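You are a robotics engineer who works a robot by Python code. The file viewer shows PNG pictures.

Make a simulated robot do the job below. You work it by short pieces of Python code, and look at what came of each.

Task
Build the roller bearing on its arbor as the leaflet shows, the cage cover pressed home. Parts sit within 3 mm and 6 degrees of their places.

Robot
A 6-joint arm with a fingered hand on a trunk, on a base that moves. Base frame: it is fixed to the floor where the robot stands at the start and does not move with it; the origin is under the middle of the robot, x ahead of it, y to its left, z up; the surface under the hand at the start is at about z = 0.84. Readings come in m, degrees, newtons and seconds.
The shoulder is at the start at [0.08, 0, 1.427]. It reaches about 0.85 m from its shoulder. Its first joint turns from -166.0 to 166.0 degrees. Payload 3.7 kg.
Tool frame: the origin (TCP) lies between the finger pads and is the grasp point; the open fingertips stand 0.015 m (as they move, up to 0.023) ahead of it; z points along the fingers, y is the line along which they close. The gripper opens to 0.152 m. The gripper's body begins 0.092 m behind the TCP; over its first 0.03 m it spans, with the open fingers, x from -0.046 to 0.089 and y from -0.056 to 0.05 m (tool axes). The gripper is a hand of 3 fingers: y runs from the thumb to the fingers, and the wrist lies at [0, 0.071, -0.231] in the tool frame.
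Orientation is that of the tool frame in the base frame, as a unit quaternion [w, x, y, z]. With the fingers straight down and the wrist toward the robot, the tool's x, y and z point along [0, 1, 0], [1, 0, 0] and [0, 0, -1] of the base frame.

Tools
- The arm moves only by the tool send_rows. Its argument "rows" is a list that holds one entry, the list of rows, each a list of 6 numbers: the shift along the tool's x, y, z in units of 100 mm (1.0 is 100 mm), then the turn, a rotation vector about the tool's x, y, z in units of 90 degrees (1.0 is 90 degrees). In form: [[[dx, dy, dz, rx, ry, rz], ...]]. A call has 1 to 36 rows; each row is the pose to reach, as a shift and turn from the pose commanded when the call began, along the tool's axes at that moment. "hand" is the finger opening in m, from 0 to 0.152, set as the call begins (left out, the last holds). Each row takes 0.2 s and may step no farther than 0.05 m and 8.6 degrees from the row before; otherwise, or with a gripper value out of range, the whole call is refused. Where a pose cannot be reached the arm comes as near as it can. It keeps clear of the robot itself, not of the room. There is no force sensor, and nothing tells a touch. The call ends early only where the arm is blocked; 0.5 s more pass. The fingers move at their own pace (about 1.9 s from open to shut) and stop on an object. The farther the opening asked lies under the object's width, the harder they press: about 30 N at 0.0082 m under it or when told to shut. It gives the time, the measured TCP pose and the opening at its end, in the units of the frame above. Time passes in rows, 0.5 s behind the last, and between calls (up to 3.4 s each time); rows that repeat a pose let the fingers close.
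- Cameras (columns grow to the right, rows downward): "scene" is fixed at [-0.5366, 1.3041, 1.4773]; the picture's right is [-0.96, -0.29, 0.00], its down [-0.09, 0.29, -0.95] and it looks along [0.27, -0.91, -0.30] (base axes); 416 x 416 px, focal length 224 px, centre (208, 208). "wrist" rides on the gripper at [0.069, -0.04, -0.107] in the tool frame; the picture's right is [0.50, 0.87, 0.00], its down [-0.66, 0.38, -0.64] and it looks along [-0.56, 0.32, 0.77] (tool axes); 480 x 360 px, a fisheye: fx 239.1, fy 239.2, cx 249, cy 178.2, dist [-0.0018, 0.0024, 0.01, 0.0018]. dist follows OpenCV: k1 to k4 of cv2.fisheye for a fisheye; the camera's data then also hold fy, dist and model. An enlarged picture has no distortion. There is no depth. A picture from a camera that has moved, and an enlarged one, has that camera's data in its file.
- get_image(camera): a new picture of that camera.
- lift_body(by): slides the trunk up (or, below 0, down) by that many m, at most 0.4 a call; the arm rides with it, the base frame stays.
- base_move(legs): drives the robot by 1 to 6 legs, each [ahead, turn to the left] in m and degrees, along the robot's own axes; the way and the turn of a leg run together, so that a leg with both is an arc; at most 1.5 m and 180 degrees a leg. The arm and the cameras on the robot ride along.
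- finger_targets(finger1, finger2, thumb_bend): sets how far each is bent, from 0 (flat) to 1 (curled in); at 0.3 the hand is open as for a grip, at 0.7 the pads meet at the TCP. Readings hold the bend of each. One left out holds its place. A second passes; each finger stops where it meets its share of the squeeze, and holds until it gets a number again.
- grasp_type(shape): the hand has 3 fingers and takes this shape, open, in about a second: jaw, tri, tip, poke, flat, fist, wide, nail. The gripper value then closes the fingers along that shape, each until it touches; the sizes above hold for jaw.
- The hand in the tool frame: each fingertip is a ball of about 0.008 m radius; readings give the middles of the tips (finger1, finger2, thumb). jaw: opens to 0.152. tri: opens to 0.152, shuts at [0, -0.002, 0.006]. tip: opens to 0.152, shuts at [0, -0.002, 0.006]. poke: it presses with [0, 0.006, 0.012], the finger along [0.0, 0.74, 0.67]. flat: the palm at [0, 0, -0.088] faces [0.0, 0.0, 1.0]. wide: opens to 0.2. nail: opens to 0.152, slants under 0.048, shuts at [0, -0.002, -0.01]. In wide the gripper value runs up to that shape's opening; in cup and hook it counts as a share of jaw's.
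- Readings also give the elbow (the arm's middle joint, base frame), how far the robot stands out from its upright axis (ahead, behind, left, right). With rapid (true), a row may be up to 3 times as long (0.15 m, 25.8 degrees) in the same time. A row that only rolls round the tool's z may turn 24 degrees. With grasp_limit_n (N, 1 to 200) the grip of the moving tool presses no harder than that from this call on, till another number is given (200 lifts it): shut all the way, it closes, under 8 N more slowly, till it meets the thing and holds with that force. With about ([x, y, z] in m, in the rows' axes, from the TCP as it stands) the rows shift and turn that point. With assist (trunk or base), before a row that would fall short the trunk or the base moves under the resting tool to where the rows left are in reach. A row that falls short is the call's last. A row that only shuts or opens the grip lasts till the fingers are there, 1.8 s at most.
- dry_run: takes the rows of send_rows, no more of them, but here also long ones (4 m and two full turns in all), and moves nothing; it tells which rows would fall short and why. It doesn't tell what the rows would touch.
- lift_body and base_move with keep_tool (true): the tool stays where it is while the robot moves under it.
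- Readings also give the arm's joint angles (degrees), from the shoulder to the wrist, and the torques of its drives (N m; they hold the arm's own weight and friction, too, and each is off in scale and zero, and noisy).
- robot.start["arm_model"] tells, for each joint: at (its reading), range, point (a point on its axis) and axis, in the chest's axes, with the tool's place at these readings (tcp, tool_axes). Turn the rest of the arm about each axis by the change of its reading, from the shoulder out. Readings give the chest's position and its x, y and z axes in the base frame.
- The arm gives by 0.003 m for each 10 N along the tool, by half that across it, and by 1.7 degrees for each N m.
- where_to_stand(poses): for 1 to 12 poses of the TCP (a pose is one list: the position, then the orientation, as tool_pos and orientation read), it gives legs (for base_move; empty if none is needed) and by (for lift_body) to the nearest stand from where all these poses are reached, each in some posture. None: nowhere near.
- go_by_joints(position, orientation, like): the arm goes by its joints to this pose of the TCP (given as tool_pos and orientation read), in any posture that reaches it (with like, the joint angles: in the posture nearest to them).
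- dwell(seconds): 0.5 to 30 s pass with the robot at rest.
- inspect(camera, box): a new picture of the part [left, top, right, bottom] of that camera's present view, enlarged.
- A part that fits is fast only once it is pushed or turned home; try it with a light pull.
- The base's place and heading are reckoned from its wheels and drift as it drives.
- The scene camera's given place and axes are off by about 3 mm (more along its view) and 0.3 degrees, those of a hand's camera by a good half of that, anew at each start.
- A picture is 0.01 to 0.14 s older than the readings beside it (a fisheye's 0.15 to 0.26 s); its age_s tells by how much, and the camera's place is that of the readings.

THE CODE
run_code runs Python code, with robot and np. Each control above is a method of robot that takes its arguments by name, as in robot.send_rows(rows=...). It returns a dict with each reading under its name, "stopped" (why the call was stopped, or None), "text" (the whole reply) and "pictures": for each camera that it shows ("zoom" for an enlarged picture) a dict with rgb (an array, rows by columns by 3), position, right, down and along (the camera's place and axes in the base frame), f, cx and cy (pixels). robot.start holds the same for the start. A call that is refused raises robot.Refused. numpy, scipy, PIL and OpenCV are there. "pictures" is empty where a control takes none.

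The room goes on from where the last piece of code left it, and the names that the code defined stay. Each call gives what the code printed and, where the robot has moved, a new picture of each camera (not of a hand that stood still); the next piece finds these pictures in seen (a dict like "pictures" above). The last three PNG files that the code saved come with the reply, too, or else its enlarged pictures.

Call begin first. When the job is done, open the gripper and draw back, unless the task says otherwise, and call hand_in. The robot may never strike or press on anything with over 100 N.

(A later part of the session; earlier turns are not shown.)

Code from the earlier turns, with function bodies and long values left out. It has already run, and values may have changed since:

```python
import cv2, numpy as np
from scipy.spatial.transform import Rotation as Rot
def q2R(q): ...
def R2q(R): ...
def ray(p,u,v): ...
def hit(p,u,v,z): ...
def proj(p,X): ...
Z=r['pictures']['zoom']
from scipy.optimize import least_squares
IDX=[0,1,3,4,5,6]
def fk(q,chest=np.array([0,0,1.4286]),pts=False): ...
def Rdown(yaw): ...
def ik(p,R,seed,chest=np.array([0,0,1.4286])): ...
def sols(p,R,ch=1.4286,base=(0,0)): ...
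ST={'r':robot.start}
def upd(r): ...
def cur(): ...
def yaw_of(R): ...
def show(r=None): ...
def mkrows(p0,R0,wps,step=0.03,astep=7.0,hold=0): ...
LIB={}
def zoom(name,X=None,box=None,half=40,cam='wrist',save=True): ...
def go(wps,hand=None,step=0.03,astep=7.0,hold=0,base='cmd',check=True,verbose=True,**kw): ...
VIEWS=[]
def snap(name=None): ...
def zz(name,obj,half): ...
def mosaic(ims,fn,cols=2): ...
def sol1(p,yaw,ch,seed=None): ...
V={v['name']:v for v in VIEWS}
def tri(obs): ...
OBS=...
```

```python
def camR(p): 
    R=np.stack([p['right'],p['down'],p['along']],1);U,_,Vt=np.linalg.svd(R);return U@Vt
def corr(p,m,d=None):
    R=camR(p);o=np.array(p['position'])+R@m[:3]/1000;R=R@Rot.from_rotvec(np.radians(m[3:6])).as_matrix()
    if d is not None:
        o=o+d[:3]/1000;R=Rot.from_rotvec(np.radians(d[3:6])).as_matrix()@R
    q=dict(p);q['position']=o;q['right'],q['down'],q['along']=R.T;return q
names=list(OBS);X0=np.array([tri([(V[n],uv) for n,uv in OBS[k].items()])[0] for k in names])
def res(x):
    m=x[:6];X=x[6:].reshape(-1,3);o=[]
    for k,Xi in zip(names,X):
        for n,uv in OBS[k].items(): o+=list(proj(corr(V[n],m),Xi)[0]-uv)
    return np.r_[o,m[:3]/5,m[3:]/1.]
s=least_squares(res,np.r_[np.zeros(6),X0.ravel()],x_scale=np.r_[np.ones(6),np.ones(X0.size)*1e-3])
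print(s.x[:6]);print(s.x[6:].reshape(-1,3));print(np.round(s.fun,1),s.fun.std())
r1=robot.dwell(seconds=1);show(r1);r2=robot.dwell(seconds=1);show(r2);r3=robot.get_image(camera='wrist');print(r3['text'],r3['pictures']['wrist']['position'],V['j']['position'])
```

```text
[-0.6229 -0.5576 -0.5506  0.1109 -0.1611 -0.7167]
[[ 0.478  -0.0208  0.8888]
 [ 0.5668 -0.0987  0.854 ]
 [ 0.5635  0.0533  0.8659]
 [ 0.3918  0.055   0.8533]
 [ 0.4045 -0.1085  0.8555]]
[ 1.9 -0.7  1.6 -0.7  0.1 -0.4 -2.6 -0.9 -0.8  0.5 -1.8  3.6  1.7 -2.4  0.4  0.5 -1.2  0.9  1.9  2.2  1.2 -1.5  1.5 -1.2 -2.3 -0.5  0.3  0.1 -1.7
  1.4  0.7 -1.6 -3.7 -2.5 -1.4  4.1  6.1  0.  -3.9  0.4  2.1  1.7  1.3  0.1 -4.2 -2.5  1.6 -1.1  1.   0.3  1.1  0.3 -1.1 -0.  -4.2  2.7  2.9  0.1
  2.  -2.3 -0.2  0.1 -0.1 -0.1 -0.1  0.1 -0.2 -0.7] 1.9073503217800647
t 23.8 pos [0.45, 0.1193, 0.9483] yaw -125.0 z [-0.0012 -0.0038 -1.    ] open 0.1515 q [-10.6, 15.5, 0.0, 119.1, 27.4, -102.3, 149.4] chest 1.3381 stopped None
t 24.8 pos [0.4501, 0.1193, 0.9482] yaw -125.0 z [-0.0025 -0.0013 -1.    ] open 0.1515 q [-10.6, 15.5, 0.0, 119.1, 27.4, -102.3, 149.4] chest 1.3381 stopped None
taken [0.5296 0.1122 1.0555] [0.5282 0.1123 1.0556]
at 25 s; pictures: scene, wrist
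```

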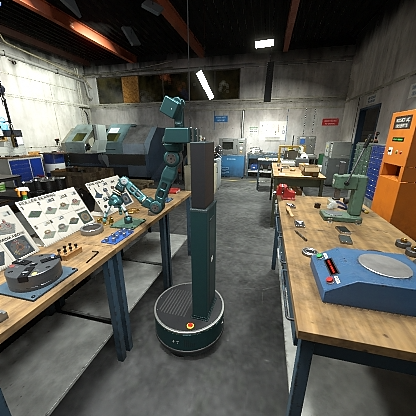

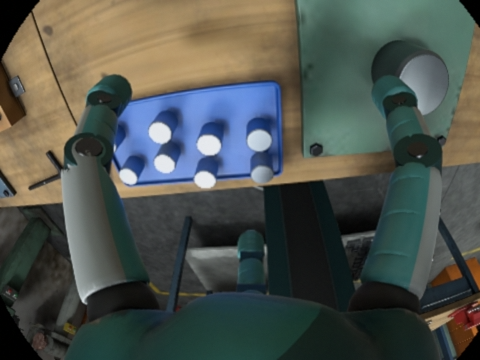

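```python
def gray(p): return cv2.cvtColor(np.ascontiguousarray(p['rgb']),cv2.COLOR_RGB2GRAY).astype(np.float32)
def shift(a,b,box):
    l,t,r_,bt=box
    A=gray(a)[t:bt,l:r_];B=gray(b)[t:bt,l:r_]
    w=np.eye(2,3,dtype=np.float32)
    try: cc,w=cv2.findTransformECC(A,B,w,cv2.MOTION_TRANSLATION,(3,100,1e-5),None,3)
    except Exception as e: return None
    return np.round(w[:,2],2)
a=V['j'];b=r3['pictures']['wrist'];c=seen['wrist'];d=robot.get_image(camera='wrist')['pictures']['wrist']
for x,y in ((a,b),(b,c),(c,d)):
    print([shift(x,y,bx) for bx in ([140,100,290,195],[75,135,105,170],[400,135,435,170],[242,240,260,290])],y['position'],y['along'],y['age_s'])
```

```text
[array([-1.  , -2.05], dtype=float32), array([-0.01, -0.01], dtype=float32), array([-0.06,  0.01], dtype=float32), array([-0.  ,  0.01], dtype=float32)] [0.5296 0.1122 1.0555] [-0.6435  0.0536 -0.7636] 0.208
[array([ 0.01, -0.01], dtype=float32), array([0.03, 0.02], dtype=float32), array([0.01, 0.01], dtype=float32), array([ 0.16, -0.01], dtype=float32)] [0.5296 0.1122 1.0555] [-0.6435  0.0536 -0.7636] 0.208
[array([-0.01,  0.  ], dtype=float32), array([ 0., -0.], dtype=float32), array([-0.  , -0.02], dtype=float32), array([0.01, 0.01], dtype=float32)] [0.5296 0.1122 1.0555] [-0.6435  0.0536 -0.7636] 0.208
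at 25 s; pictures: none, as the robot has not moved
```

```python
HM=np.zeros((360,480),np.uint8)
for poly in ([(85,80),(112,70),(135,85),(132,107),(120,120),(114,160),(128,205),(152,280),(162,310),(76,320),(60,200),(60,145),(73,122)],
 [(370,85),(392,71),(417,86),(422,115),(444,145),(446,200),(424,315),(343,310),(358,270),(388,185),(386,130),(370,105)],
 [(236,235),(252,226),(268,235),(269,295),(235,295)],[(60,320),(160,300),(200,288),(300,288),(350,305),(430,315),(450,360),(50,360)]):
    cv2.fillPoly(HM,[np.array(poly)],1)
def settle(t=1.0):
    return upd(robot.dwell(seconds=t))
def snap(name=None):
    r=robot.get_image(camera='wrist');p=dict(r['pictures']['wrist']);p['tcp']=cur();p['q']=ST['r']['joint angles'];p['name']=name;p['z']={};VIEWS.append(p);V[name]=p;return p
def zin(p,key,X,rad,margin=4,force=False):
    """enlarged crop around a sphere at X with radius rad in the present view p"""
    X=np.array(X);a=np.linspace(0,2*np.pi,16,endpoint=False)
    pts=np.r_[X+rad*np.c_[np.cos(a),np.sin(a),0*a],[X]]
    uv=proj(p,pts);c=(uv.min(0)+uv.max(0))/2;h=max((uv.max(0)-uv.min(0)).max()/2+margin,20)
    h=int(min(h,178))
    if not force:
        if not(10<c[0]<470 and 5<c[1]<340):return None
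        if HM[int(c[1]),int(c[0])]:return None
    u=int(min(max(c[0],h),480-h));v=int(min(max(c[1],h),360-h))
    z=dict(robot.inspect(camera='wrist',box=[u-h,v-h,u+h,v+h])['pictures']['zoom']);z['view']=p['name'];p['z'][key]=z;return z
FE={'top':([.478,-.021,.888],.03),'B1':([.566,-.099,.855],.012),'B2':([.555,.063,.855],.012),'B3':([.392,.055,.855],.012),'B4':([.4045,-.1085,.855],.012)}
def calview(name,p,yaw):
    go((p,Rdown(yaw)),verbose=False);settle(1.2);v=snap(name)
    for k,(X,rad) in FE.items(): zin(v,k,X,rad)
    print(name,list(v['z']),cur()[0]-p)
calview('k1',[.49,.0,.96],235)
calview('k2',[.53,.02,.93],215)
calview('k3',[.50,-.04,.95],186)
calview('k4',[.53,-.05,1.0],200)
calview('k5',[.46,-.03,.92],255)
calview('k6',[.48,-.02,.92],210)
calview('k7',[.44,-.10,.93],200)
calview('k8',[.58,-.06,.93],220)
ims=[]
for n in ['k%d'%i for i in range(1,9)]:
    for k in FE:
        ims.append(cv2.resize(V[n]['z'][k]['rgb'],(240,240),interpolation=cv2.INTER_AREA) if k in V[n]['z'] else np.zeros((240,240,3),np.uint8))
mosaic(ims[:20],'m1.png',5);mosaic(ims[20:],'m2.png',5)
```

```text
k1 ['top', 'B1', 'B2', 'B3', 'B4'] [-0.0006  0.     -0.0011]
k2 ['top', 'B1', 'B2', 'B3'] [ 0.0001 -0.0002 -0.0002]
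k3 ['top', 'B2', 'B3', 'B4'] [-0.0004  0.0001 -0.0008]
k4 ['top', 'B1', 'B2', 'B3', 'B4'] [ 0.0007 -0.0007  0.0008]
Traceback (most recent call last):
  File "code17", line 31, in <module>
    calview('k5',[.46,-.03,.92],255)
    ~~~~~~~^^^^^^^^^^^^^^^^^^^^^^^^^
  File "code17", line 24, in calview
    go((p,Rdown(yaw)),verbose=False);settle(1.2);v=snap(name)
    ~~^^^^^^^^^^^^^^^^^^^^^^^^^^^^^^
  File "code10", line 12, in go
    raise RuntimeError(t)
RuntimeError: would fall short: row 8 (row 8: joint 5 at its end (1 is at the shoulder); short by 0.005 m and 3.0 degrees; the last pose is in reach with the trunk moved by 0.05 m; with assist the robot looks for a place from which the rows are in reach)
fingertips at the last pose, as now bent (base frame): [[0.521, -0.089, 0.913], [0.38, -0.051, 0.913], [0.483, 0.051, 0.913]]
at 35 s; pictures: scene, wrist, 108_zoom.png, 109_zoom.png, 110_zoom.png
```

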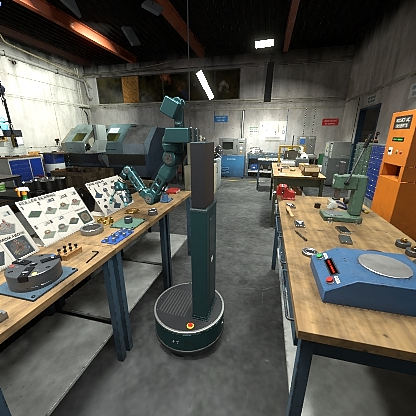

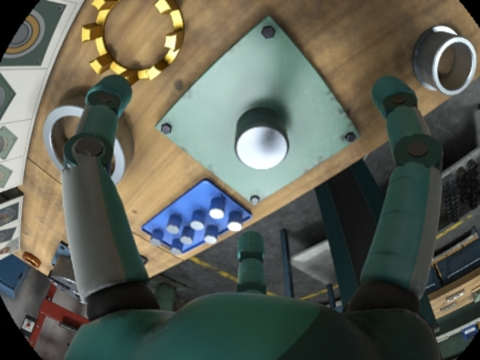

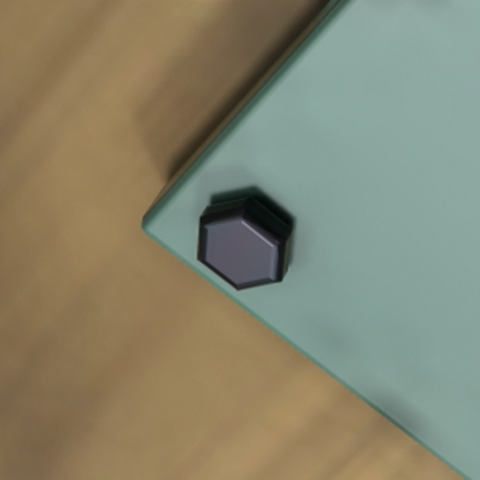

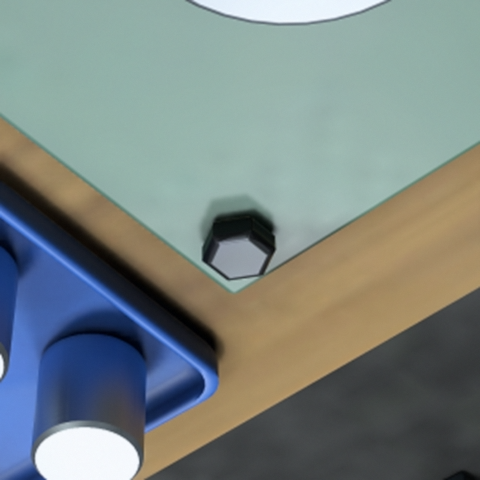

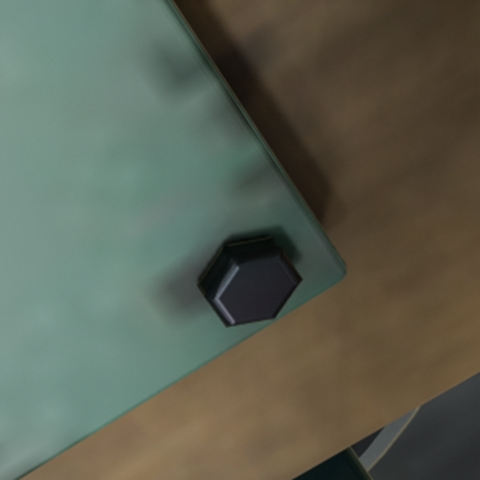

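```python
calview('k5',[.48,-.02,.92],243)
calview('k6',[.48,-.02,.92],210)
calview('k7',[.46,-.09,.93],200)
calview('k8',[.57,-.05,.93],220)
ims=[]
for n in ['k%d'%i for i in range(1,9)]:
    for k in FE:
        ims.append(cv2.resize(V[n]['z'][k]['rgb'],(240,240),interpolation=cv2.INTER_AREA) if k in V[n]['z'] else np.zeros((240,240,3),np.uint8))
mosaic(ims[:20],'m1.png',5);mosaic(ims[20:],'m2.png',5)
```

```text
k5 ['top', 'B1', 'B2', 'B3', 'B4'] [ 0.0021  0.0007 -0.0008]
k6 ['top', 'B3', 'B4'] [ 0.0004  0.0001 -0.0018]
k7 ['top', 'B1', 'B3', 'B4'] [ 0.0016  0.0004 -0.0012]
k8 ['top', 'B1', 'B2', 'B3', 'B4'] [-0.0007  0.0016 -0.0037]
at 45 s; pictures: scene, wrist, m1.png, m2.png
```

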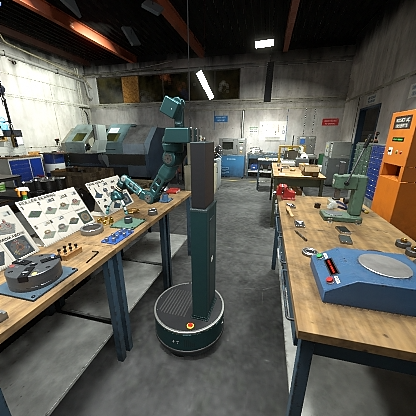

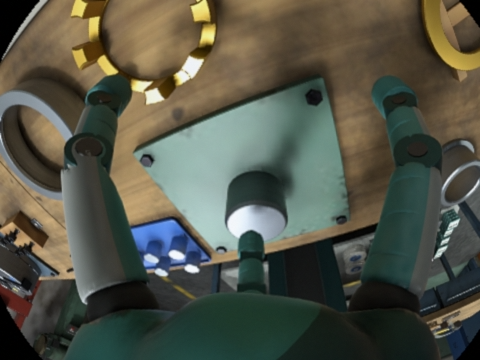

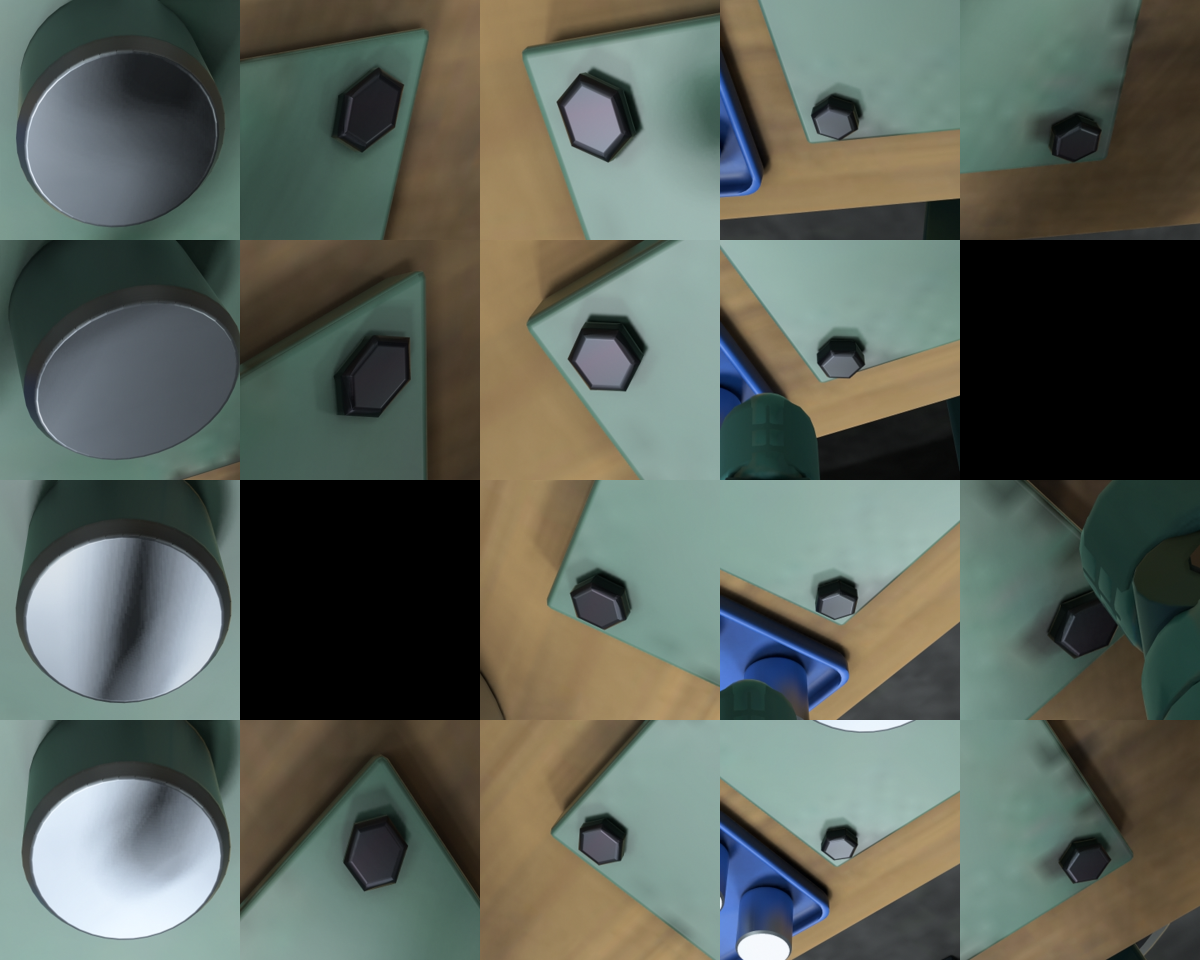

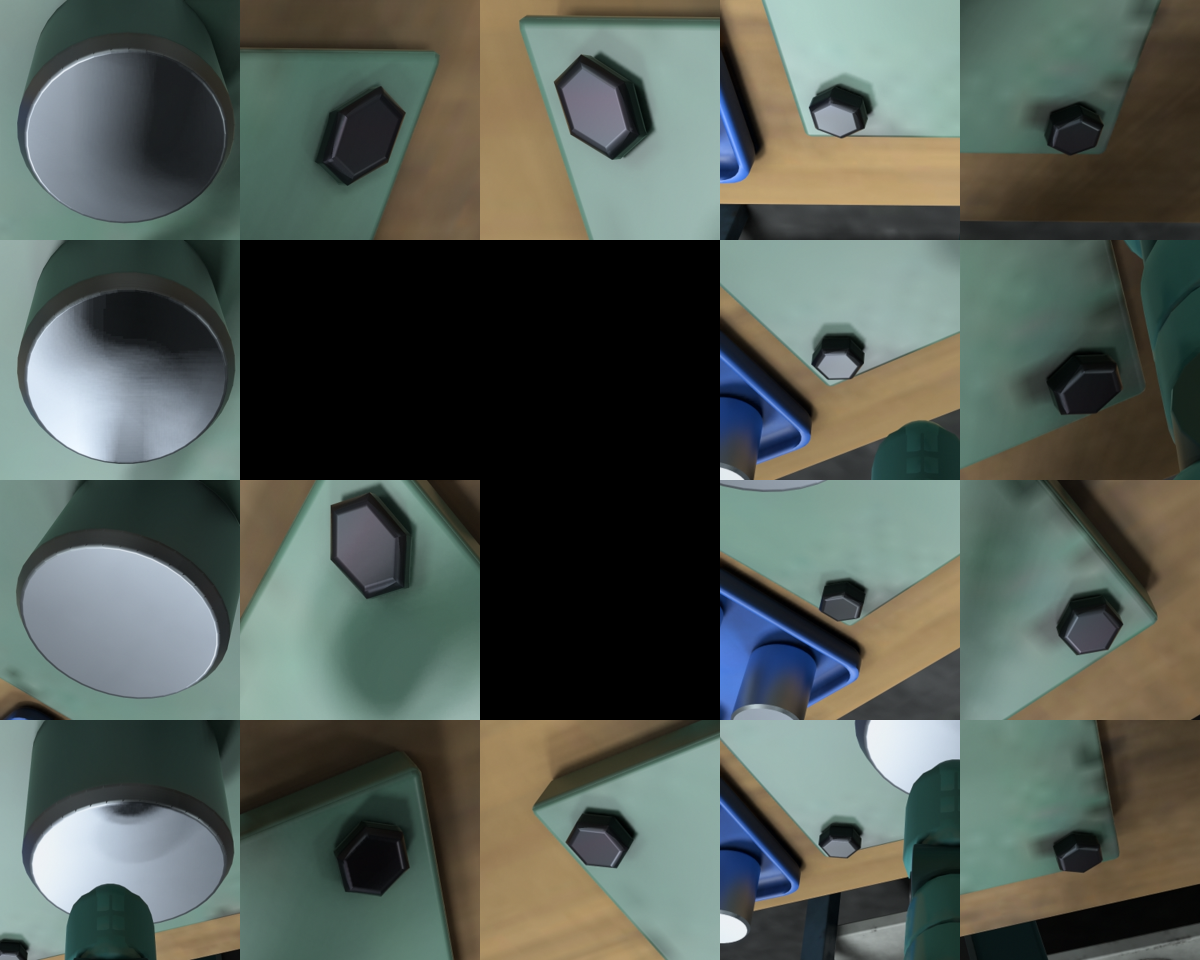

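```python
from scipy.ndimage import map_coordinates, gaussian_filter
PK={'k1':dict(B1=(131.5,109),B2=(113,118),B3=(114,122),B4=(115,142),top=(122,138)),
'k2':dict(B1=(141,132),B2=(123,122),B3=(121,125),top=(137,140)),
'k3':dict(B2=(117,127),B3=(116,125),top=(124,139)),
'k4':dict(B1=(137,134),B2=(121,125),B3=(119,129),B4=(127,145),top=(127,138)),
'k5':dict(B1=(127,131),B2=(111,106),B3=(116,118),B4=(114,135),top=(126,135)),
'k6':dict(B3=(117,125),B4=(128,155),top=(127,137)),
'k7':dict(B1=(124,62),B3=(122,127),B4=(132,150),top=(120,142)),
'k8':dict(B1=(134,144),B2=(117,126),B3=(120,126),B4=(119,139))}
def circ(c,r,n=90,a=None,Rm=None):
    a=np.linspace(0,2*np.pi,n,endpoint=False) if a is None else np.asarray(a)
    P=r*np.c_[np.cos(a),np.sin(a),0*a]
    if Rm is not None:P=P@Rm.T
    return np.array(c)+P
def ellc(p,c,r):
    uv=proj(p,circ(c,r,72));return (uv.min(0)+uv.max(0))/2
vn=list(PK);fn=['top','B1','B2','B3','B4']
def res(x,free=True):
    m=x[:6];X=x[6:21].reshape(-1,3);D=x[21:].reshape(-1,6);o=[]
    for n,d in zip(vn,D):
        for k,uv in PK[n].items():
            z=corr(V[n]['z'][k],m,d);Xi=X[fn.index(k)]
            e=(ellc(z,Xi,.023) if k=='top' else proj(z,Xi)[0])-np.array(uv)*2
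            o+=list(e/3.0)
    return np.r_[o,m[:3]/2,m[3:]/.3,(D[:,:3]/.4).ravel(),(D[:,3:]/.1).ravel()]
x0=np.r_[np.zeros(6),np.array([FE[k][0] for k in fn]).ravel(),np.zeros(48)]
s=least_squares(res,x0,x_scale=np.r_[np.ones(6),np.ones(15)*1e-3,np.ones(48)])
print('mount',s.x[:6]);print(s.x[6:21].reshape(-1,3));print(s.x[21:].reshape(-1,6));print(np.round(s.fun[:64],1),np.sum(s.fun**2))
C=np.linalg.inv(s.jac.T@s.jac);print(np.sqrt(np.diag(C))[:21])
```

```text
mount [-1.1429  2.4258  1.9541 -0.1316 -0.0973  0.1074]
[[ 0.4779 -0.0206  0.8988]
 [ 0.5621 -0.0983  0.8617]
 [ 0.5552  0.0642  0.86  ]
 [ 0.3932  0.0574  0.8605]
 [ 0.3993 -0.1046  0.861 ]]
[[ 0.1417 -0.3267 -0.1743 -0.0798 -0.0316  0.0612]
 [ 0.0779  0.4011 -0.049   0.0672 -0.0226 -0.098 ]
 [-0.2658 -0.1477  0.0883 -0.0106  0.0588  0.0699]
 [ 0.1156 -0.0716 -0.1097 -0.0302 -0.057   0.0718]
 [-0.3382 -0.1613  0.4335 -0.0554  0.1145 -0.0731]
 [-0.0527  0.2904 -0.0428  0.0712 -0.0261  0.018 ]
 [ 0.1746  0.087  -0.1419 -0.0079 -0.0245 -0.0866]
 [ 0.1469 -0.0713 -0.0042  0.0039 -0.0274  0.0208]]
[-0.1 -0.3  0.4  0.3  0.1 -0.2  0.1  0.2  0.1 -0.7 -0.   0.6 -0.7 -0.6  0.1 -0.1 -0.1  0.2 -0.1  0.2  0.7  0.1  0.3 -0.1 -0.5 -0.2  0.   0.6  0.6
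 -0.8  0.1  0.1  0.  -0.3  0.5  0.2  0.4 -0.  -0.9  0.1  0.1  0.5  0.   0.4  0.3  0.2 -0.5 -0.8 -0.3  1.   0.2  0.1 -0.6 -0.3  0.   0.4 -0.2 -0.7
  0.1 -0.3 -0.1  0.1 -0.1  0.2] 27.369054662353868
[0.8857 1.4776 1.6482 0.183  0.1794 0.201  0.0007 0.0007 0.0022 0.0008 0.0008 0.0022 0.0008 0.0009 0.0023 0.001  0.0009 0.0024 0.0009 0.0007 0.0023]
at 45 s; pictures: none, as the robot has not moved
```

```python
MOUNT=s.x[:6].copy()
for k,X in zip(fn,s.x[6:21].reshape(-1,3)): FE[k]=(X,FE[k][1])
def tilt(R,rx=0,ry=0): return Rot.from_rotvec(np.radians([rx,ry,0])).as_matrix()@R
def calview2(name,p,R):
    go((p,R),verbose=False);settle(1.2);v=snap(name)
    for k,(X,rad) in FE.items(): zin(v,k,X,rad)
    print(name,list(v['z']),cur()[0]-p)
go(([.53,-.03,.98],Rdown(210)),verbose=False)
calview2('t1',[.47,-.02,.98],tilt(Rdown(210),0,-30))
calview2('t2',[.52,.02,.98],tilt(Rdown(205),-25,-10))
calview2('t3',[.53,-.07,.98],tilt(Rdown(210),25,-5))
calview2('t4',[.56,-.03,.97],tilt(Rdown(205),0,15))
ims=[]
for n in ['t%d'%i for i in range(1,5)]:
    for k in FE:
        ims.append(cv2.resize(V[n]['z'][k]['rgb'],(240,240),interpolation=cv2.INTER_AREA) if k in V[n]['z'] else np.zeros((240,240,3),np.uint8))
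mosaic(ims[:20],'m1.png',5);mosaic([V['t%d'%i]['rgb'] for i in range(1,5)],'m2.png',2)
```

```text
t1 ['top', 'B1', 'B2', 'B4'] [-0.0003  0.0004 -0.001 ]
t2 ['top', 'B1', 'B2', 'B4'] [ 0.0011  0.0015 -0.0006]
t3 ['top', 'B1', 'B2', 'B3', 'B4'] [-0.0009  0.0001 -0.0006]
t4 ['top', 'B1', 'B2', 'B3', 'B4'] [ 0.0019 -0.0012 -0.0019]
at 59 s; pictures: scene, wrist, m1.png, m2.png
```

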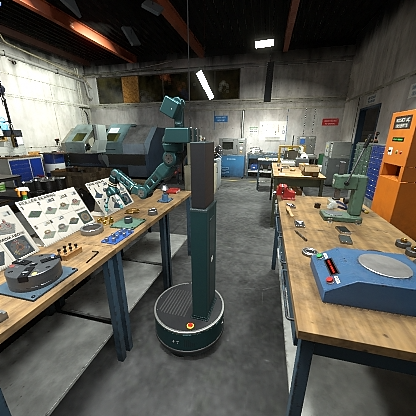

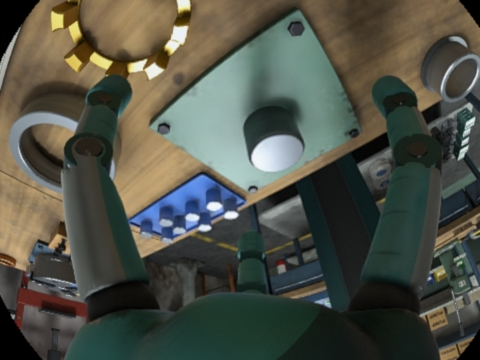

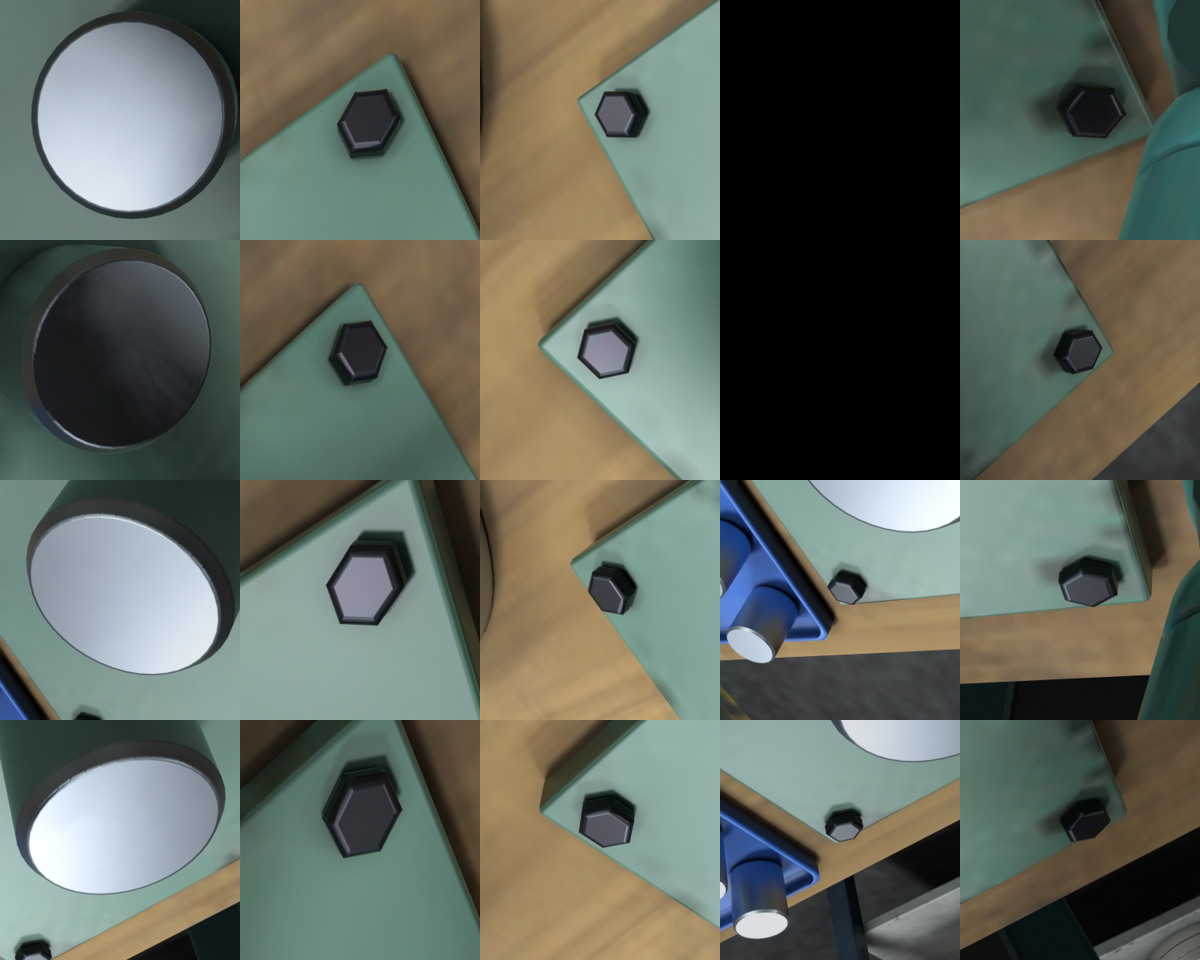

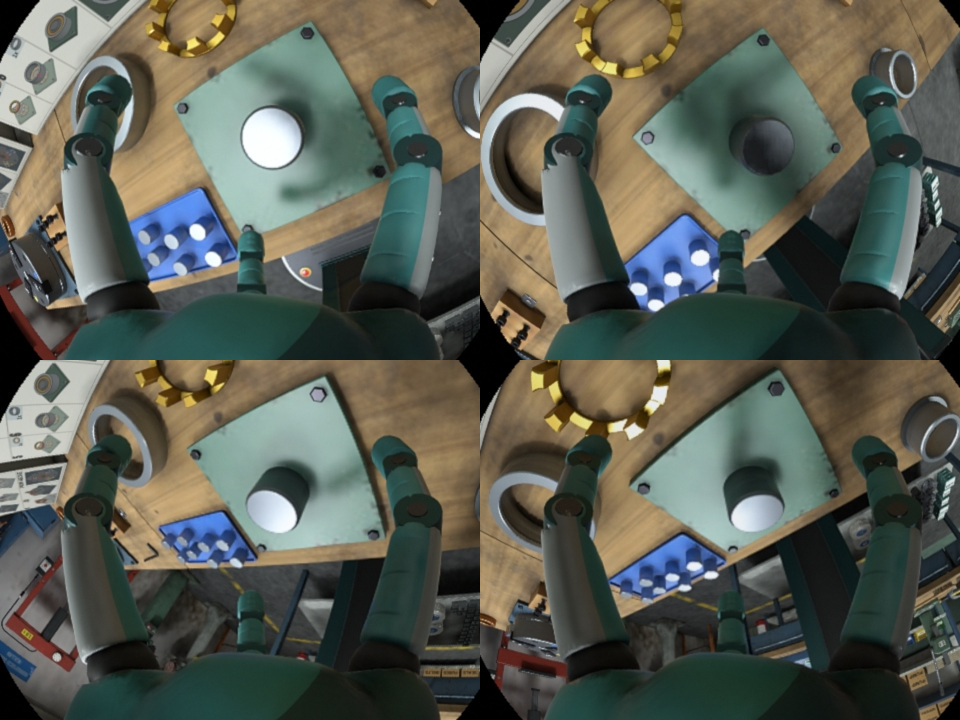

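```python
PK.update({'t1':dict(top=(130,116),B1=(130,118),B2=(136,114),B4=(134,112)),
't2':dict(top=(122,114),B1=(121,109),B2=(125,112),B4=(122,112)),
't3':dict(top=(125,115),B1=(122,106),B2=(126,115),B3=(124,112),B4=(127,110)),
't4':dict(top=(125,105),B1=(125,97),B2=(126,107),B3=(126,111),B4=(130,104))})
vn=list(PK)
x0=np.r_[MOUNT,np.array([FE[k][0] for k in fn]).ravel(),np.zeros(6*len(vn))]
s=least_squares(res,x0,x_scale=np.r_[np.ones(6),np.ones(15)*1e-3,np.ones(6*len(vn))])
print('mount',s.x[:6]);print(s.x[6:21].reshape(-1,3));print(s.x[21:].reshape(-1,6));print(np.round(s.fun[:100],1),np.sum(s.fun**2))
C=np.linalg.inv(s.jac.T@s.jac);print(np.sqrt(np.diag(C))[:21])
MOUNT=s.x[:6].copy()
for k,X in zip(fn,s.x[6:21].reshape(-1,3)): FE[k]=(X,FE[k][1])
DV={n:d for n,d in zip(vn,s.x[21:].reshape(-1,6))}
```

```text
mount [-0.4173  1.0125  2.8255 -0.258  -0.1768  0.0465]
[[ 0.4777 -0.0211  0.8968]
 [ 0.5622 -0.0988  0.8597]
 [ 0.5553  0.0638  0.8585]
 [ 0.3931  0.057   0.8591]
 [ 0.3996 -0.1052  0.8595]]
[[ 0.1836 -0.3585 -0.1717 -0.0851 -0.043   0.0816]
 [ 0.1852  0.4079 -0.0901  0.0689 -0.0416 -0.0937]
 [-0.1442 -0.2894  0.0415 -0.0403  0.0338  0.0548]
 [ 0.2582 -0.2138 -0.1339 -0.0655 -0.0955  0.0875]
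 [-0.3902 -0.1762  0.3902 -0.05    0.1144 -0.0529]
 [ 0.0336  0.2082 -0.0499  0.0588 -0.0456  0.0338]
 [ 0.2539 -0.012  -0.2818 -0.0318 -0.0579 -0.0764]
 [ 0.2714 -0.0804 -0.1002 -0.0064 -0.0592  0.0368]
 [ 0.2666  0.5514  0.1167  0.1322 -0.0675  0.0366]
 [-0.3322 -0.0251  0.0548 -0.0213  0.111  -0.0222]
 [-0.1299 -0.3508 -0.1212 -0.0785  0.0295  0.0041]
 [-0.4561  0.3386  0.3456  0.0751  0.1242 -0.1047]]
[-0.3 -0.2  0.4  0.1  0.2 -0.2  0.5 -0.1  0.1 -0.3 -0.1  0.5 -0.8 -0.8  0.2 -0.1 -0.2  0.3 -0.4 -0.   0.8  0.2  0.4 -0.3 -0.7 -0.3 -0.1  0.4  0.6
 -0.6  0.3 -0.   0.3 -0.4  0.2  0.4  0.2 -0.2 -0.8  0.   0.6  0.2 -0.   0.8  0.2  0.2 -0.3 -1.  -0.3  1.1  0.1  0.1 -0.7 -0.3 -0.2  0.2  0.3 -0.9
 -0.2 -0.4 -0.  -0.  -0.1  0.1  0.4 -0.3 -0.3 -0.4 -1.2 -0.6  0.2  0.3 -0.1  0.7 -0.4 -0.5  0.1  0.   0.5  0.5  0.4  0.7 -0.2 -0.1  0.8  0.2  0.2
 -0.2 -0.1  0.5 -0.1 -0.4 -0.3  0.3  0.7  0.1  0.2  0.8 -0.3 -0.6] 56.12503371779347
[0.7532 0.767  0.9609 0.1413 0.1423 0.1717 0.0006 0.0006 0.0007 0.0007 0.0007 0.0007 0.0007 0.0007 0.0009 0.0009 0.0008 0.001  0.0007 0.0006 0.0008]
at 59 s; pictures: none, as the robot has not moved
```

```python
def cz(z): return corr(z,MOUNT)
print(tri([(cz(V['a']),(283,121)),(cz(V['f']),(316,150)),(cz(V['k4']),(457,65)),(cz(V['g']),(356,220))]))
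print(hit(cz(V['g']),256,90,.86),hit(cz(V['h']),198,119,.845),hit(cz(V['i']),204,134,.875))
def look(name,p,R,objs):
    go((p,R),verbose=False);settle(1.2);v=snap(name)
    for k,(X,rad) in objs.items(): zin(v,k,X,rad,force=True)
    print(name,list(v['z']),cur()[0]-p);return v
INN=tri([(cz(V['a']),(283,121)),(cz(V['f']),(316,150))])[0]
o={'inner':(INN-[0,0,.015],.05)}
look('i1',[.47,-.27,.96],Rdown(200),o)
look('i2',[.43,-.27,.97],tilt(Rdown(205),-15,-25),o)
look('i3',[.48,-.28,.95],Rdown(225),o)
o={'cover':([.615,-.265,.86],.065)}
look('c1',[.60,-.27,.93],Rdown(190),o)
look('c2',[.58,-.24,.95],tilt(Rdown(205),-20,-25),o)
mosaic([V[n]['z'][k]['rgb'] for n,k in (('i1','inner'),('i2','inner'),('i3','inner'),('c1','cover'),('c2','cover'))],'m1.png',3)
```

```text
(array([ 0.4417, -0.2571,  0.8943]), [[26.4, -2.9], [-22.1, 1.1], [-3.2, -7.3], [-10.6, 10.9]])
[ 0.6171 -0.2705  0.86  ] [0.6645 0.0062 0.845 ] [0.6348 0.1668 0.875 ]
i1 ['inner'] [-0.0004 -0.0027 -0.0017]
i2 ['inner'] [ 0.0008 -0.0003 -0.0006]
i3 ['inner'] [ 0.0001 -0.0001 -0.0023]
c1 ['cover'] [ 0.0028  0.001  -0.0025]
c2 ['cover'] [ 0.001   0.0005 -0.0015]
at 73 s; pictures: scene, wrist, m1.png
```

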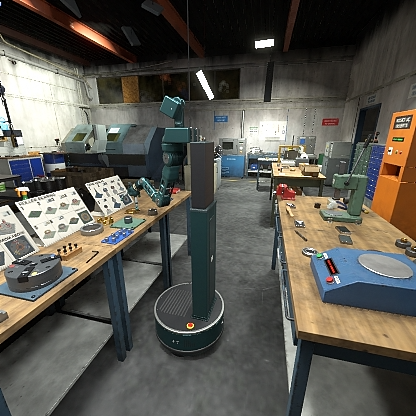

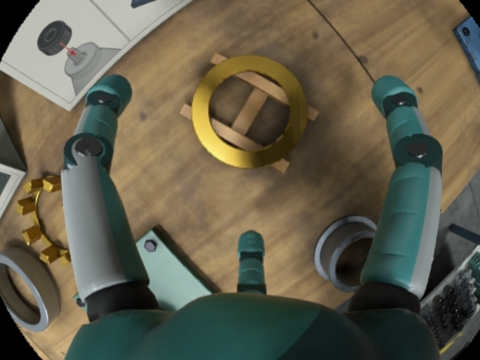

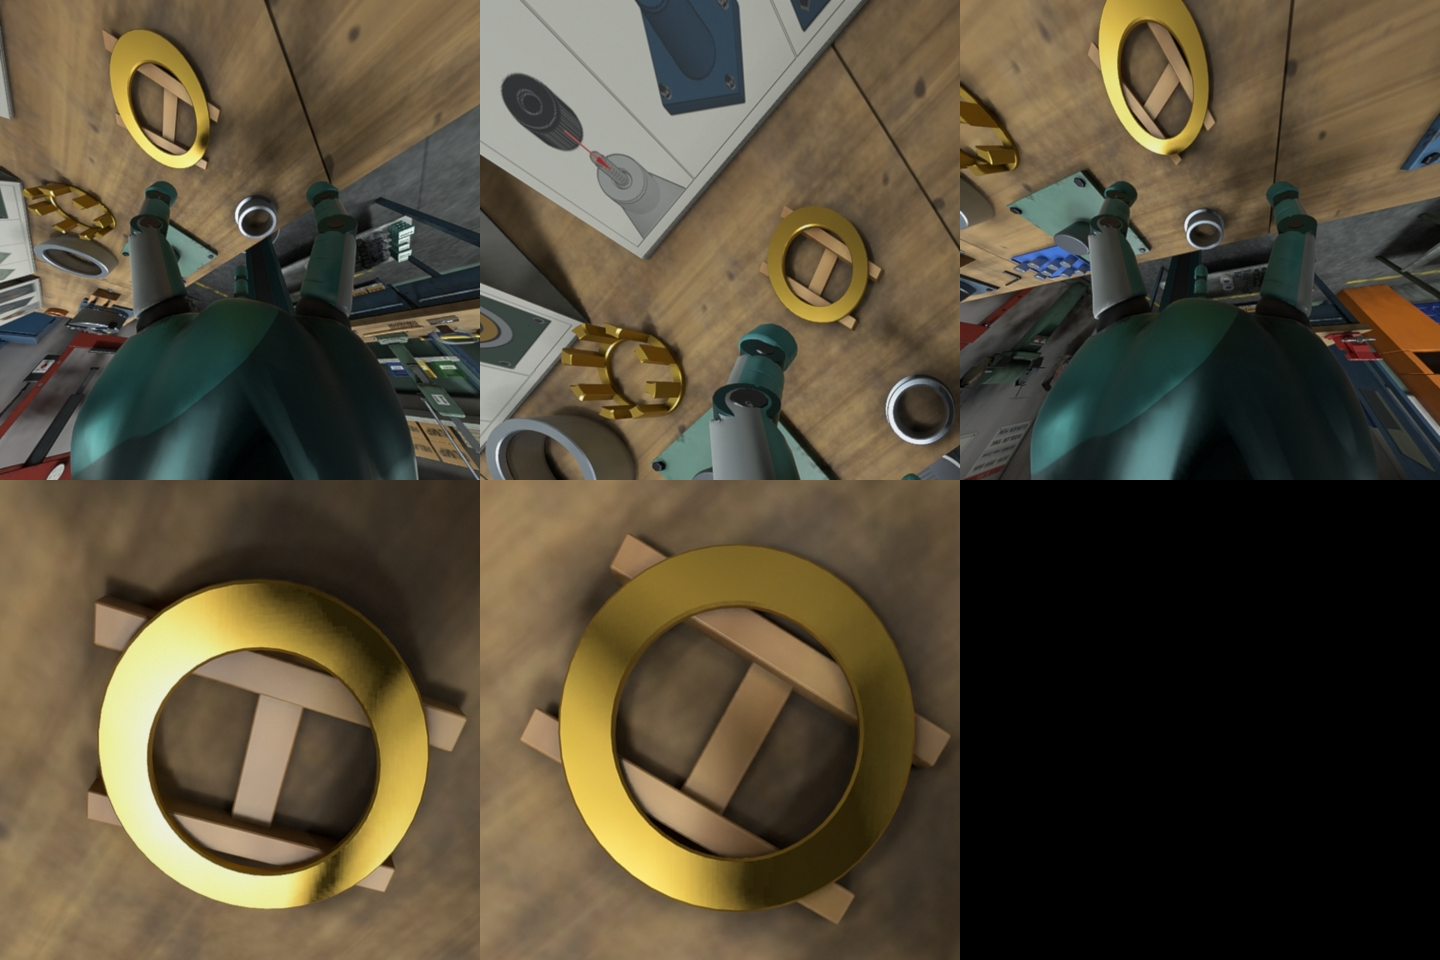

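```python
print(INN)
for n,uv in (('a',(283,121)),('b',(375,130)),('f',(316,150)),('k4',(457,65)),('g',(356,220)),('t4',(461,77)),('t2',(422,75))):
    print(n,hit(cz(V[n]),*uv,.88),V[n]['position'])
mosaic([V[n]['rgb'] for n in ('a','f','i1','i2','i3','c2')],'m1.png',3)
```

```text
[ 0.5424 -0.2627  1.0534]
a [ 0.4463 -0.2247  0.88  ] [ 0.5881 -0.2592  1.1569]
b [ 0.4516 -0.2253  0.88  ] [ 0.6297 -0.1596  1.107 ]
f [ 0.4235 -0.2724  0.88  ] [ 0.5485 -0.281   1.048 ]
k4 [ 0.4206 -0.27    0.88  ] [ 0.5926 -0.1013  1.1076]
g [ 0.431  -0.2714  0.88  ] [ 0.6724 -0.3107  1.0476]
t4 [ 0.4285 -0.2645  0.88  ] [ 0.6534 -0.0772  1.0531]
t2 [ 0.4235 -0.2593  0.88  ] [0.5656 0.027  1.1052]
at 73 s; pictures: m1.png
```

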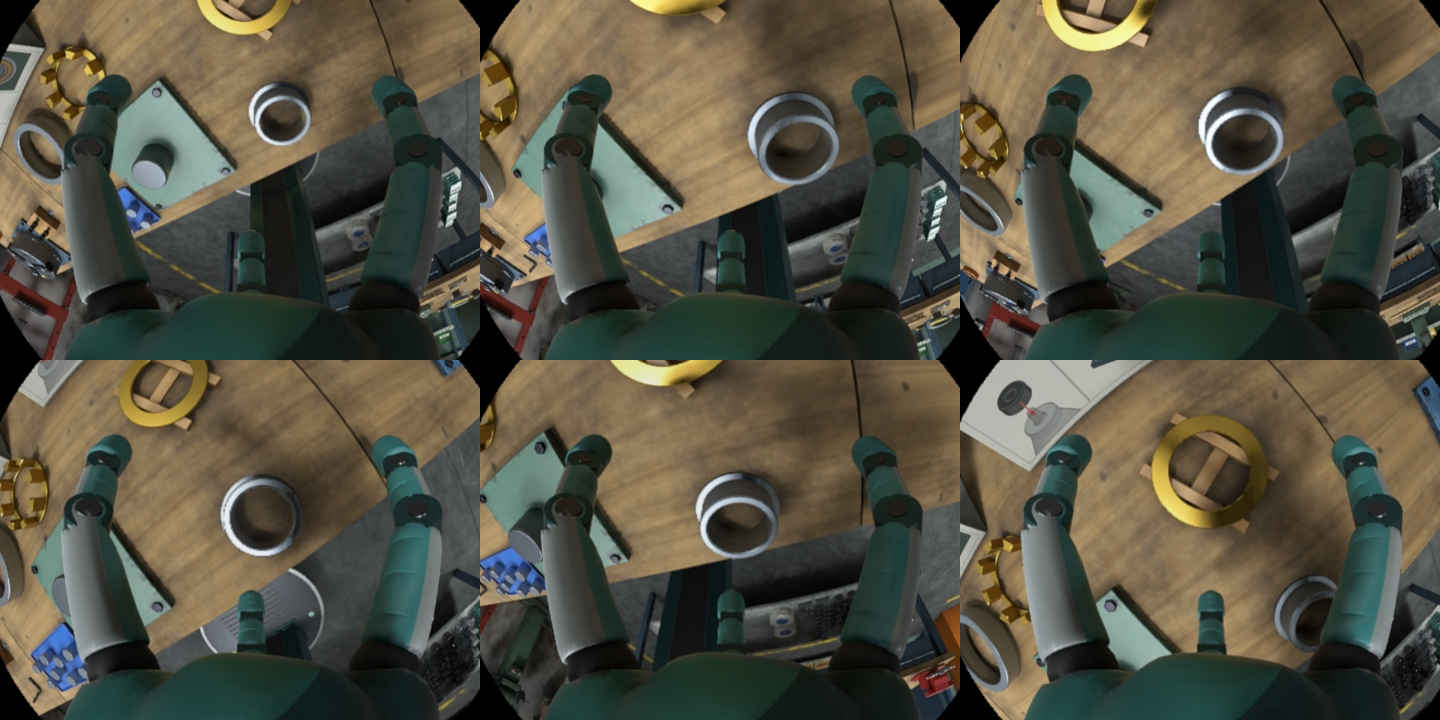

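```python
for n,uv in (('c',(424,27)),('d',(405,150)),('e',(330,234)),('i1',(284,141)),('i2',(263,159)),('i3',(259,168))):
    print(n,hit(cz(V[n]),*uv,.88),V[n]['position'])
print(tri([(cz(V[n]),uv) for n,uv in (('i1',(284,141)),('i2',(263,159)),('i3',(259,168)),('t2',(422,75)),('t4',(461,77)))]))
z=robot.inspect(camera='scene',box=[70,165,170,265])['pictures']['zoom']
mosaic([Z['rgb'],z['rgb']],'m1.png',2)
def topview(p,c,z,half=.2,N=480):
    g=np.linspace(half,-half,N);X,Y=np.meshgrid(g,g,indexing='ij')
    P=np.c_[X.ravel()+c[0],Y.ravel()+c[1],np.full(N*N,z)]
    uv=proj(p,P).astype(np.float32).reshape(N,N,2)
    return cv2.remap(np.ascontiguousarray(p['rgb']),uv[...,0]-.5,uv[...,1]-.5,cv2.INTER_CUBIC)
mosaic([topview(cz(V[n]),(.48,-.22),.845) for n in ('a','b','c','e','f','i2')],'m2.png',3)
```

```text
c [ 0.4449 -0.218   0.88  ] [ 0.5551 -0.1356  1.0575]
d [ 0.4648 -0.2237  0.88  ] [ 0.5899 -0.0781  1.0557]
e [ 0.4503 -0.223   0.88  ] [ 0.575  -0.0258  1.0368]
i1 [ 0.4219 -0.2735  0.88  ] [ 0.5309 -0.3235  1.0661]
i2 [ 0.4186 -0.272   0.88  ] [ 0.4427 -0.2841  1.1019]
i3 [ 0.422  -0.2738  0.88  ] [ 0.5569 -0.3016  1.0549]
(array([ 0.4175, -0.272 ,  0.872 ]), [[0.3, -0.5], [0.5, -0.0], [-0.9, -1.2], [0.9, -0.1], [-0.7, 0.7]])
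at 73 s; pictures: m1.png, m2.png
```

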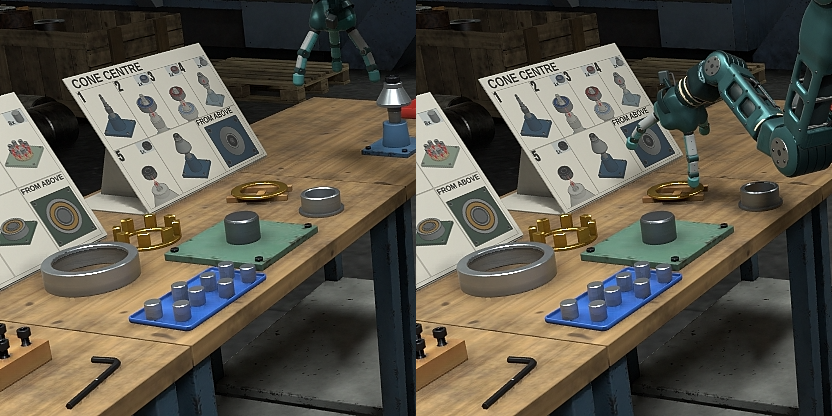

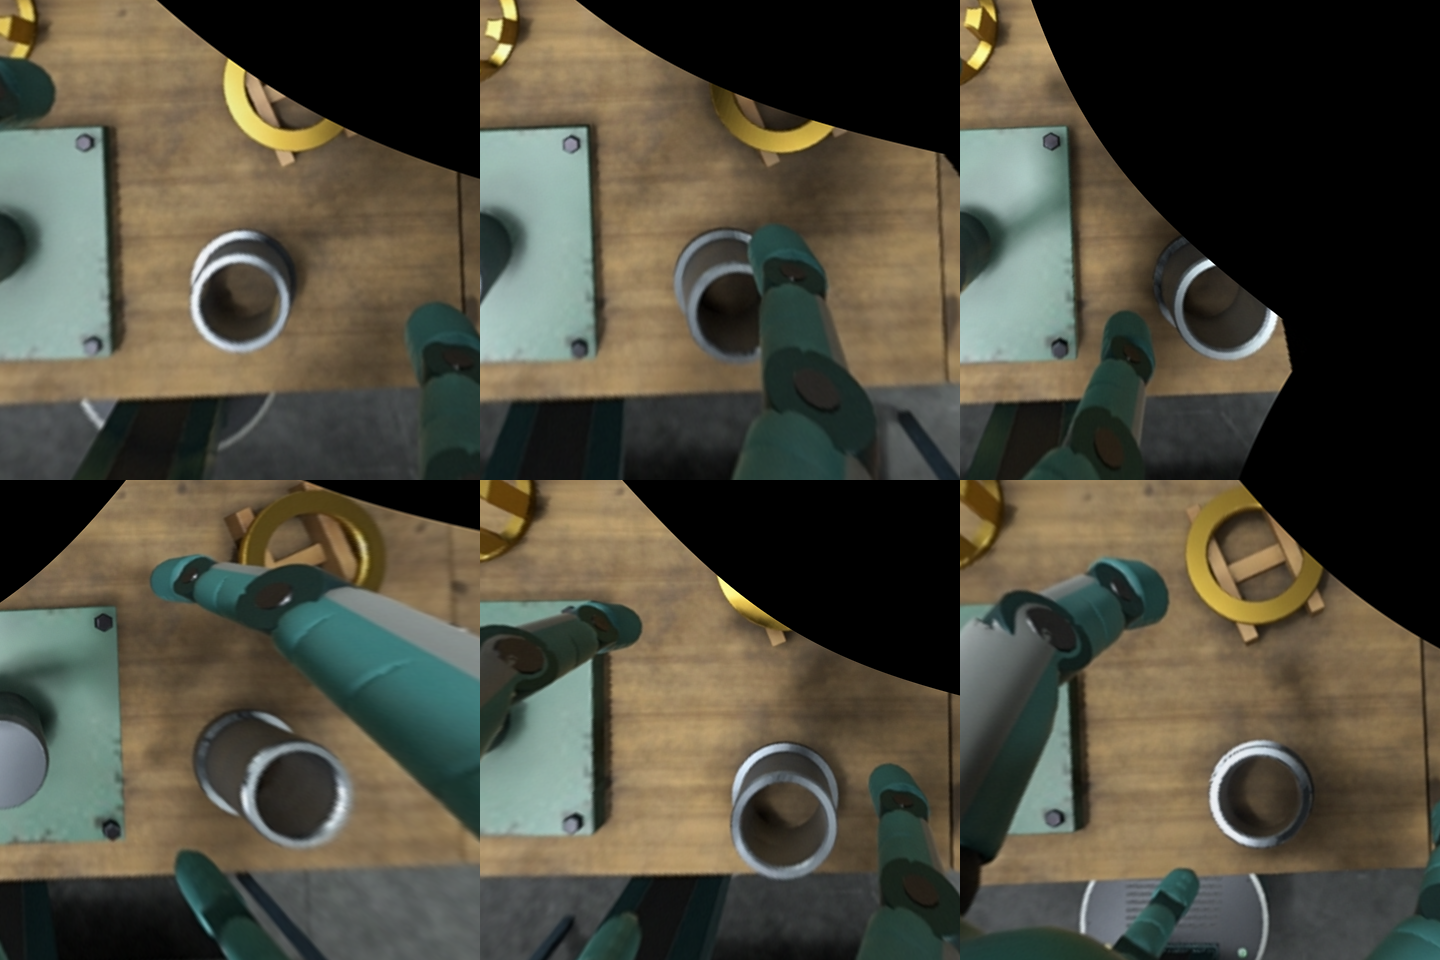

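```python
o={'inner':([.4175,-.272,.862],.047)}
look('i2',[.43,-.27,.97],tilt(Rdown(205),-15,-25),o)
look('i1',[.46,-.29,.96],Rdown(200),o)
look('i3',[.50,-.24,.96],Rdown(215),o)
go(([.56,-.12,.98],Rdown(200)),verbose=False)
o={'cage':([.6645,.0062,.855],.065)}
look('g1',[.63,.0,.95],Rdown(190),o)
look('g2',[.62,.03,.96],tilt(Rdown(205),-20,-25),o)
look('g3',[.66,-.05,.95],Rdown(205),o)
mosaic([V[n]['z'][k]['rgb'] for n,k in (('i1','inner'),('i2','inner'),('i3','inner'),('g1','cage'),('g2','cage'),('g3','cage'))],'m1.png',3)
```

```text
i2 ['inner'] [-0.0001  0.0027 -0.0028]
i1 ['inner'] [ 0.0005  0.0007 -0.001 ]
i3 ['inner'] [ 0.0029  0.0007 -0.0011]
g1 ['cage'] [ 0.0018 -0.0016 -0.0018]
g2 ['cage'] [ 0.0017  0.0014 -0.0021]
g3 ['cage'] [ 0.0011  0.0002 -0.0004]
at 91 s; pictures: scene, wrist, m1.png
```

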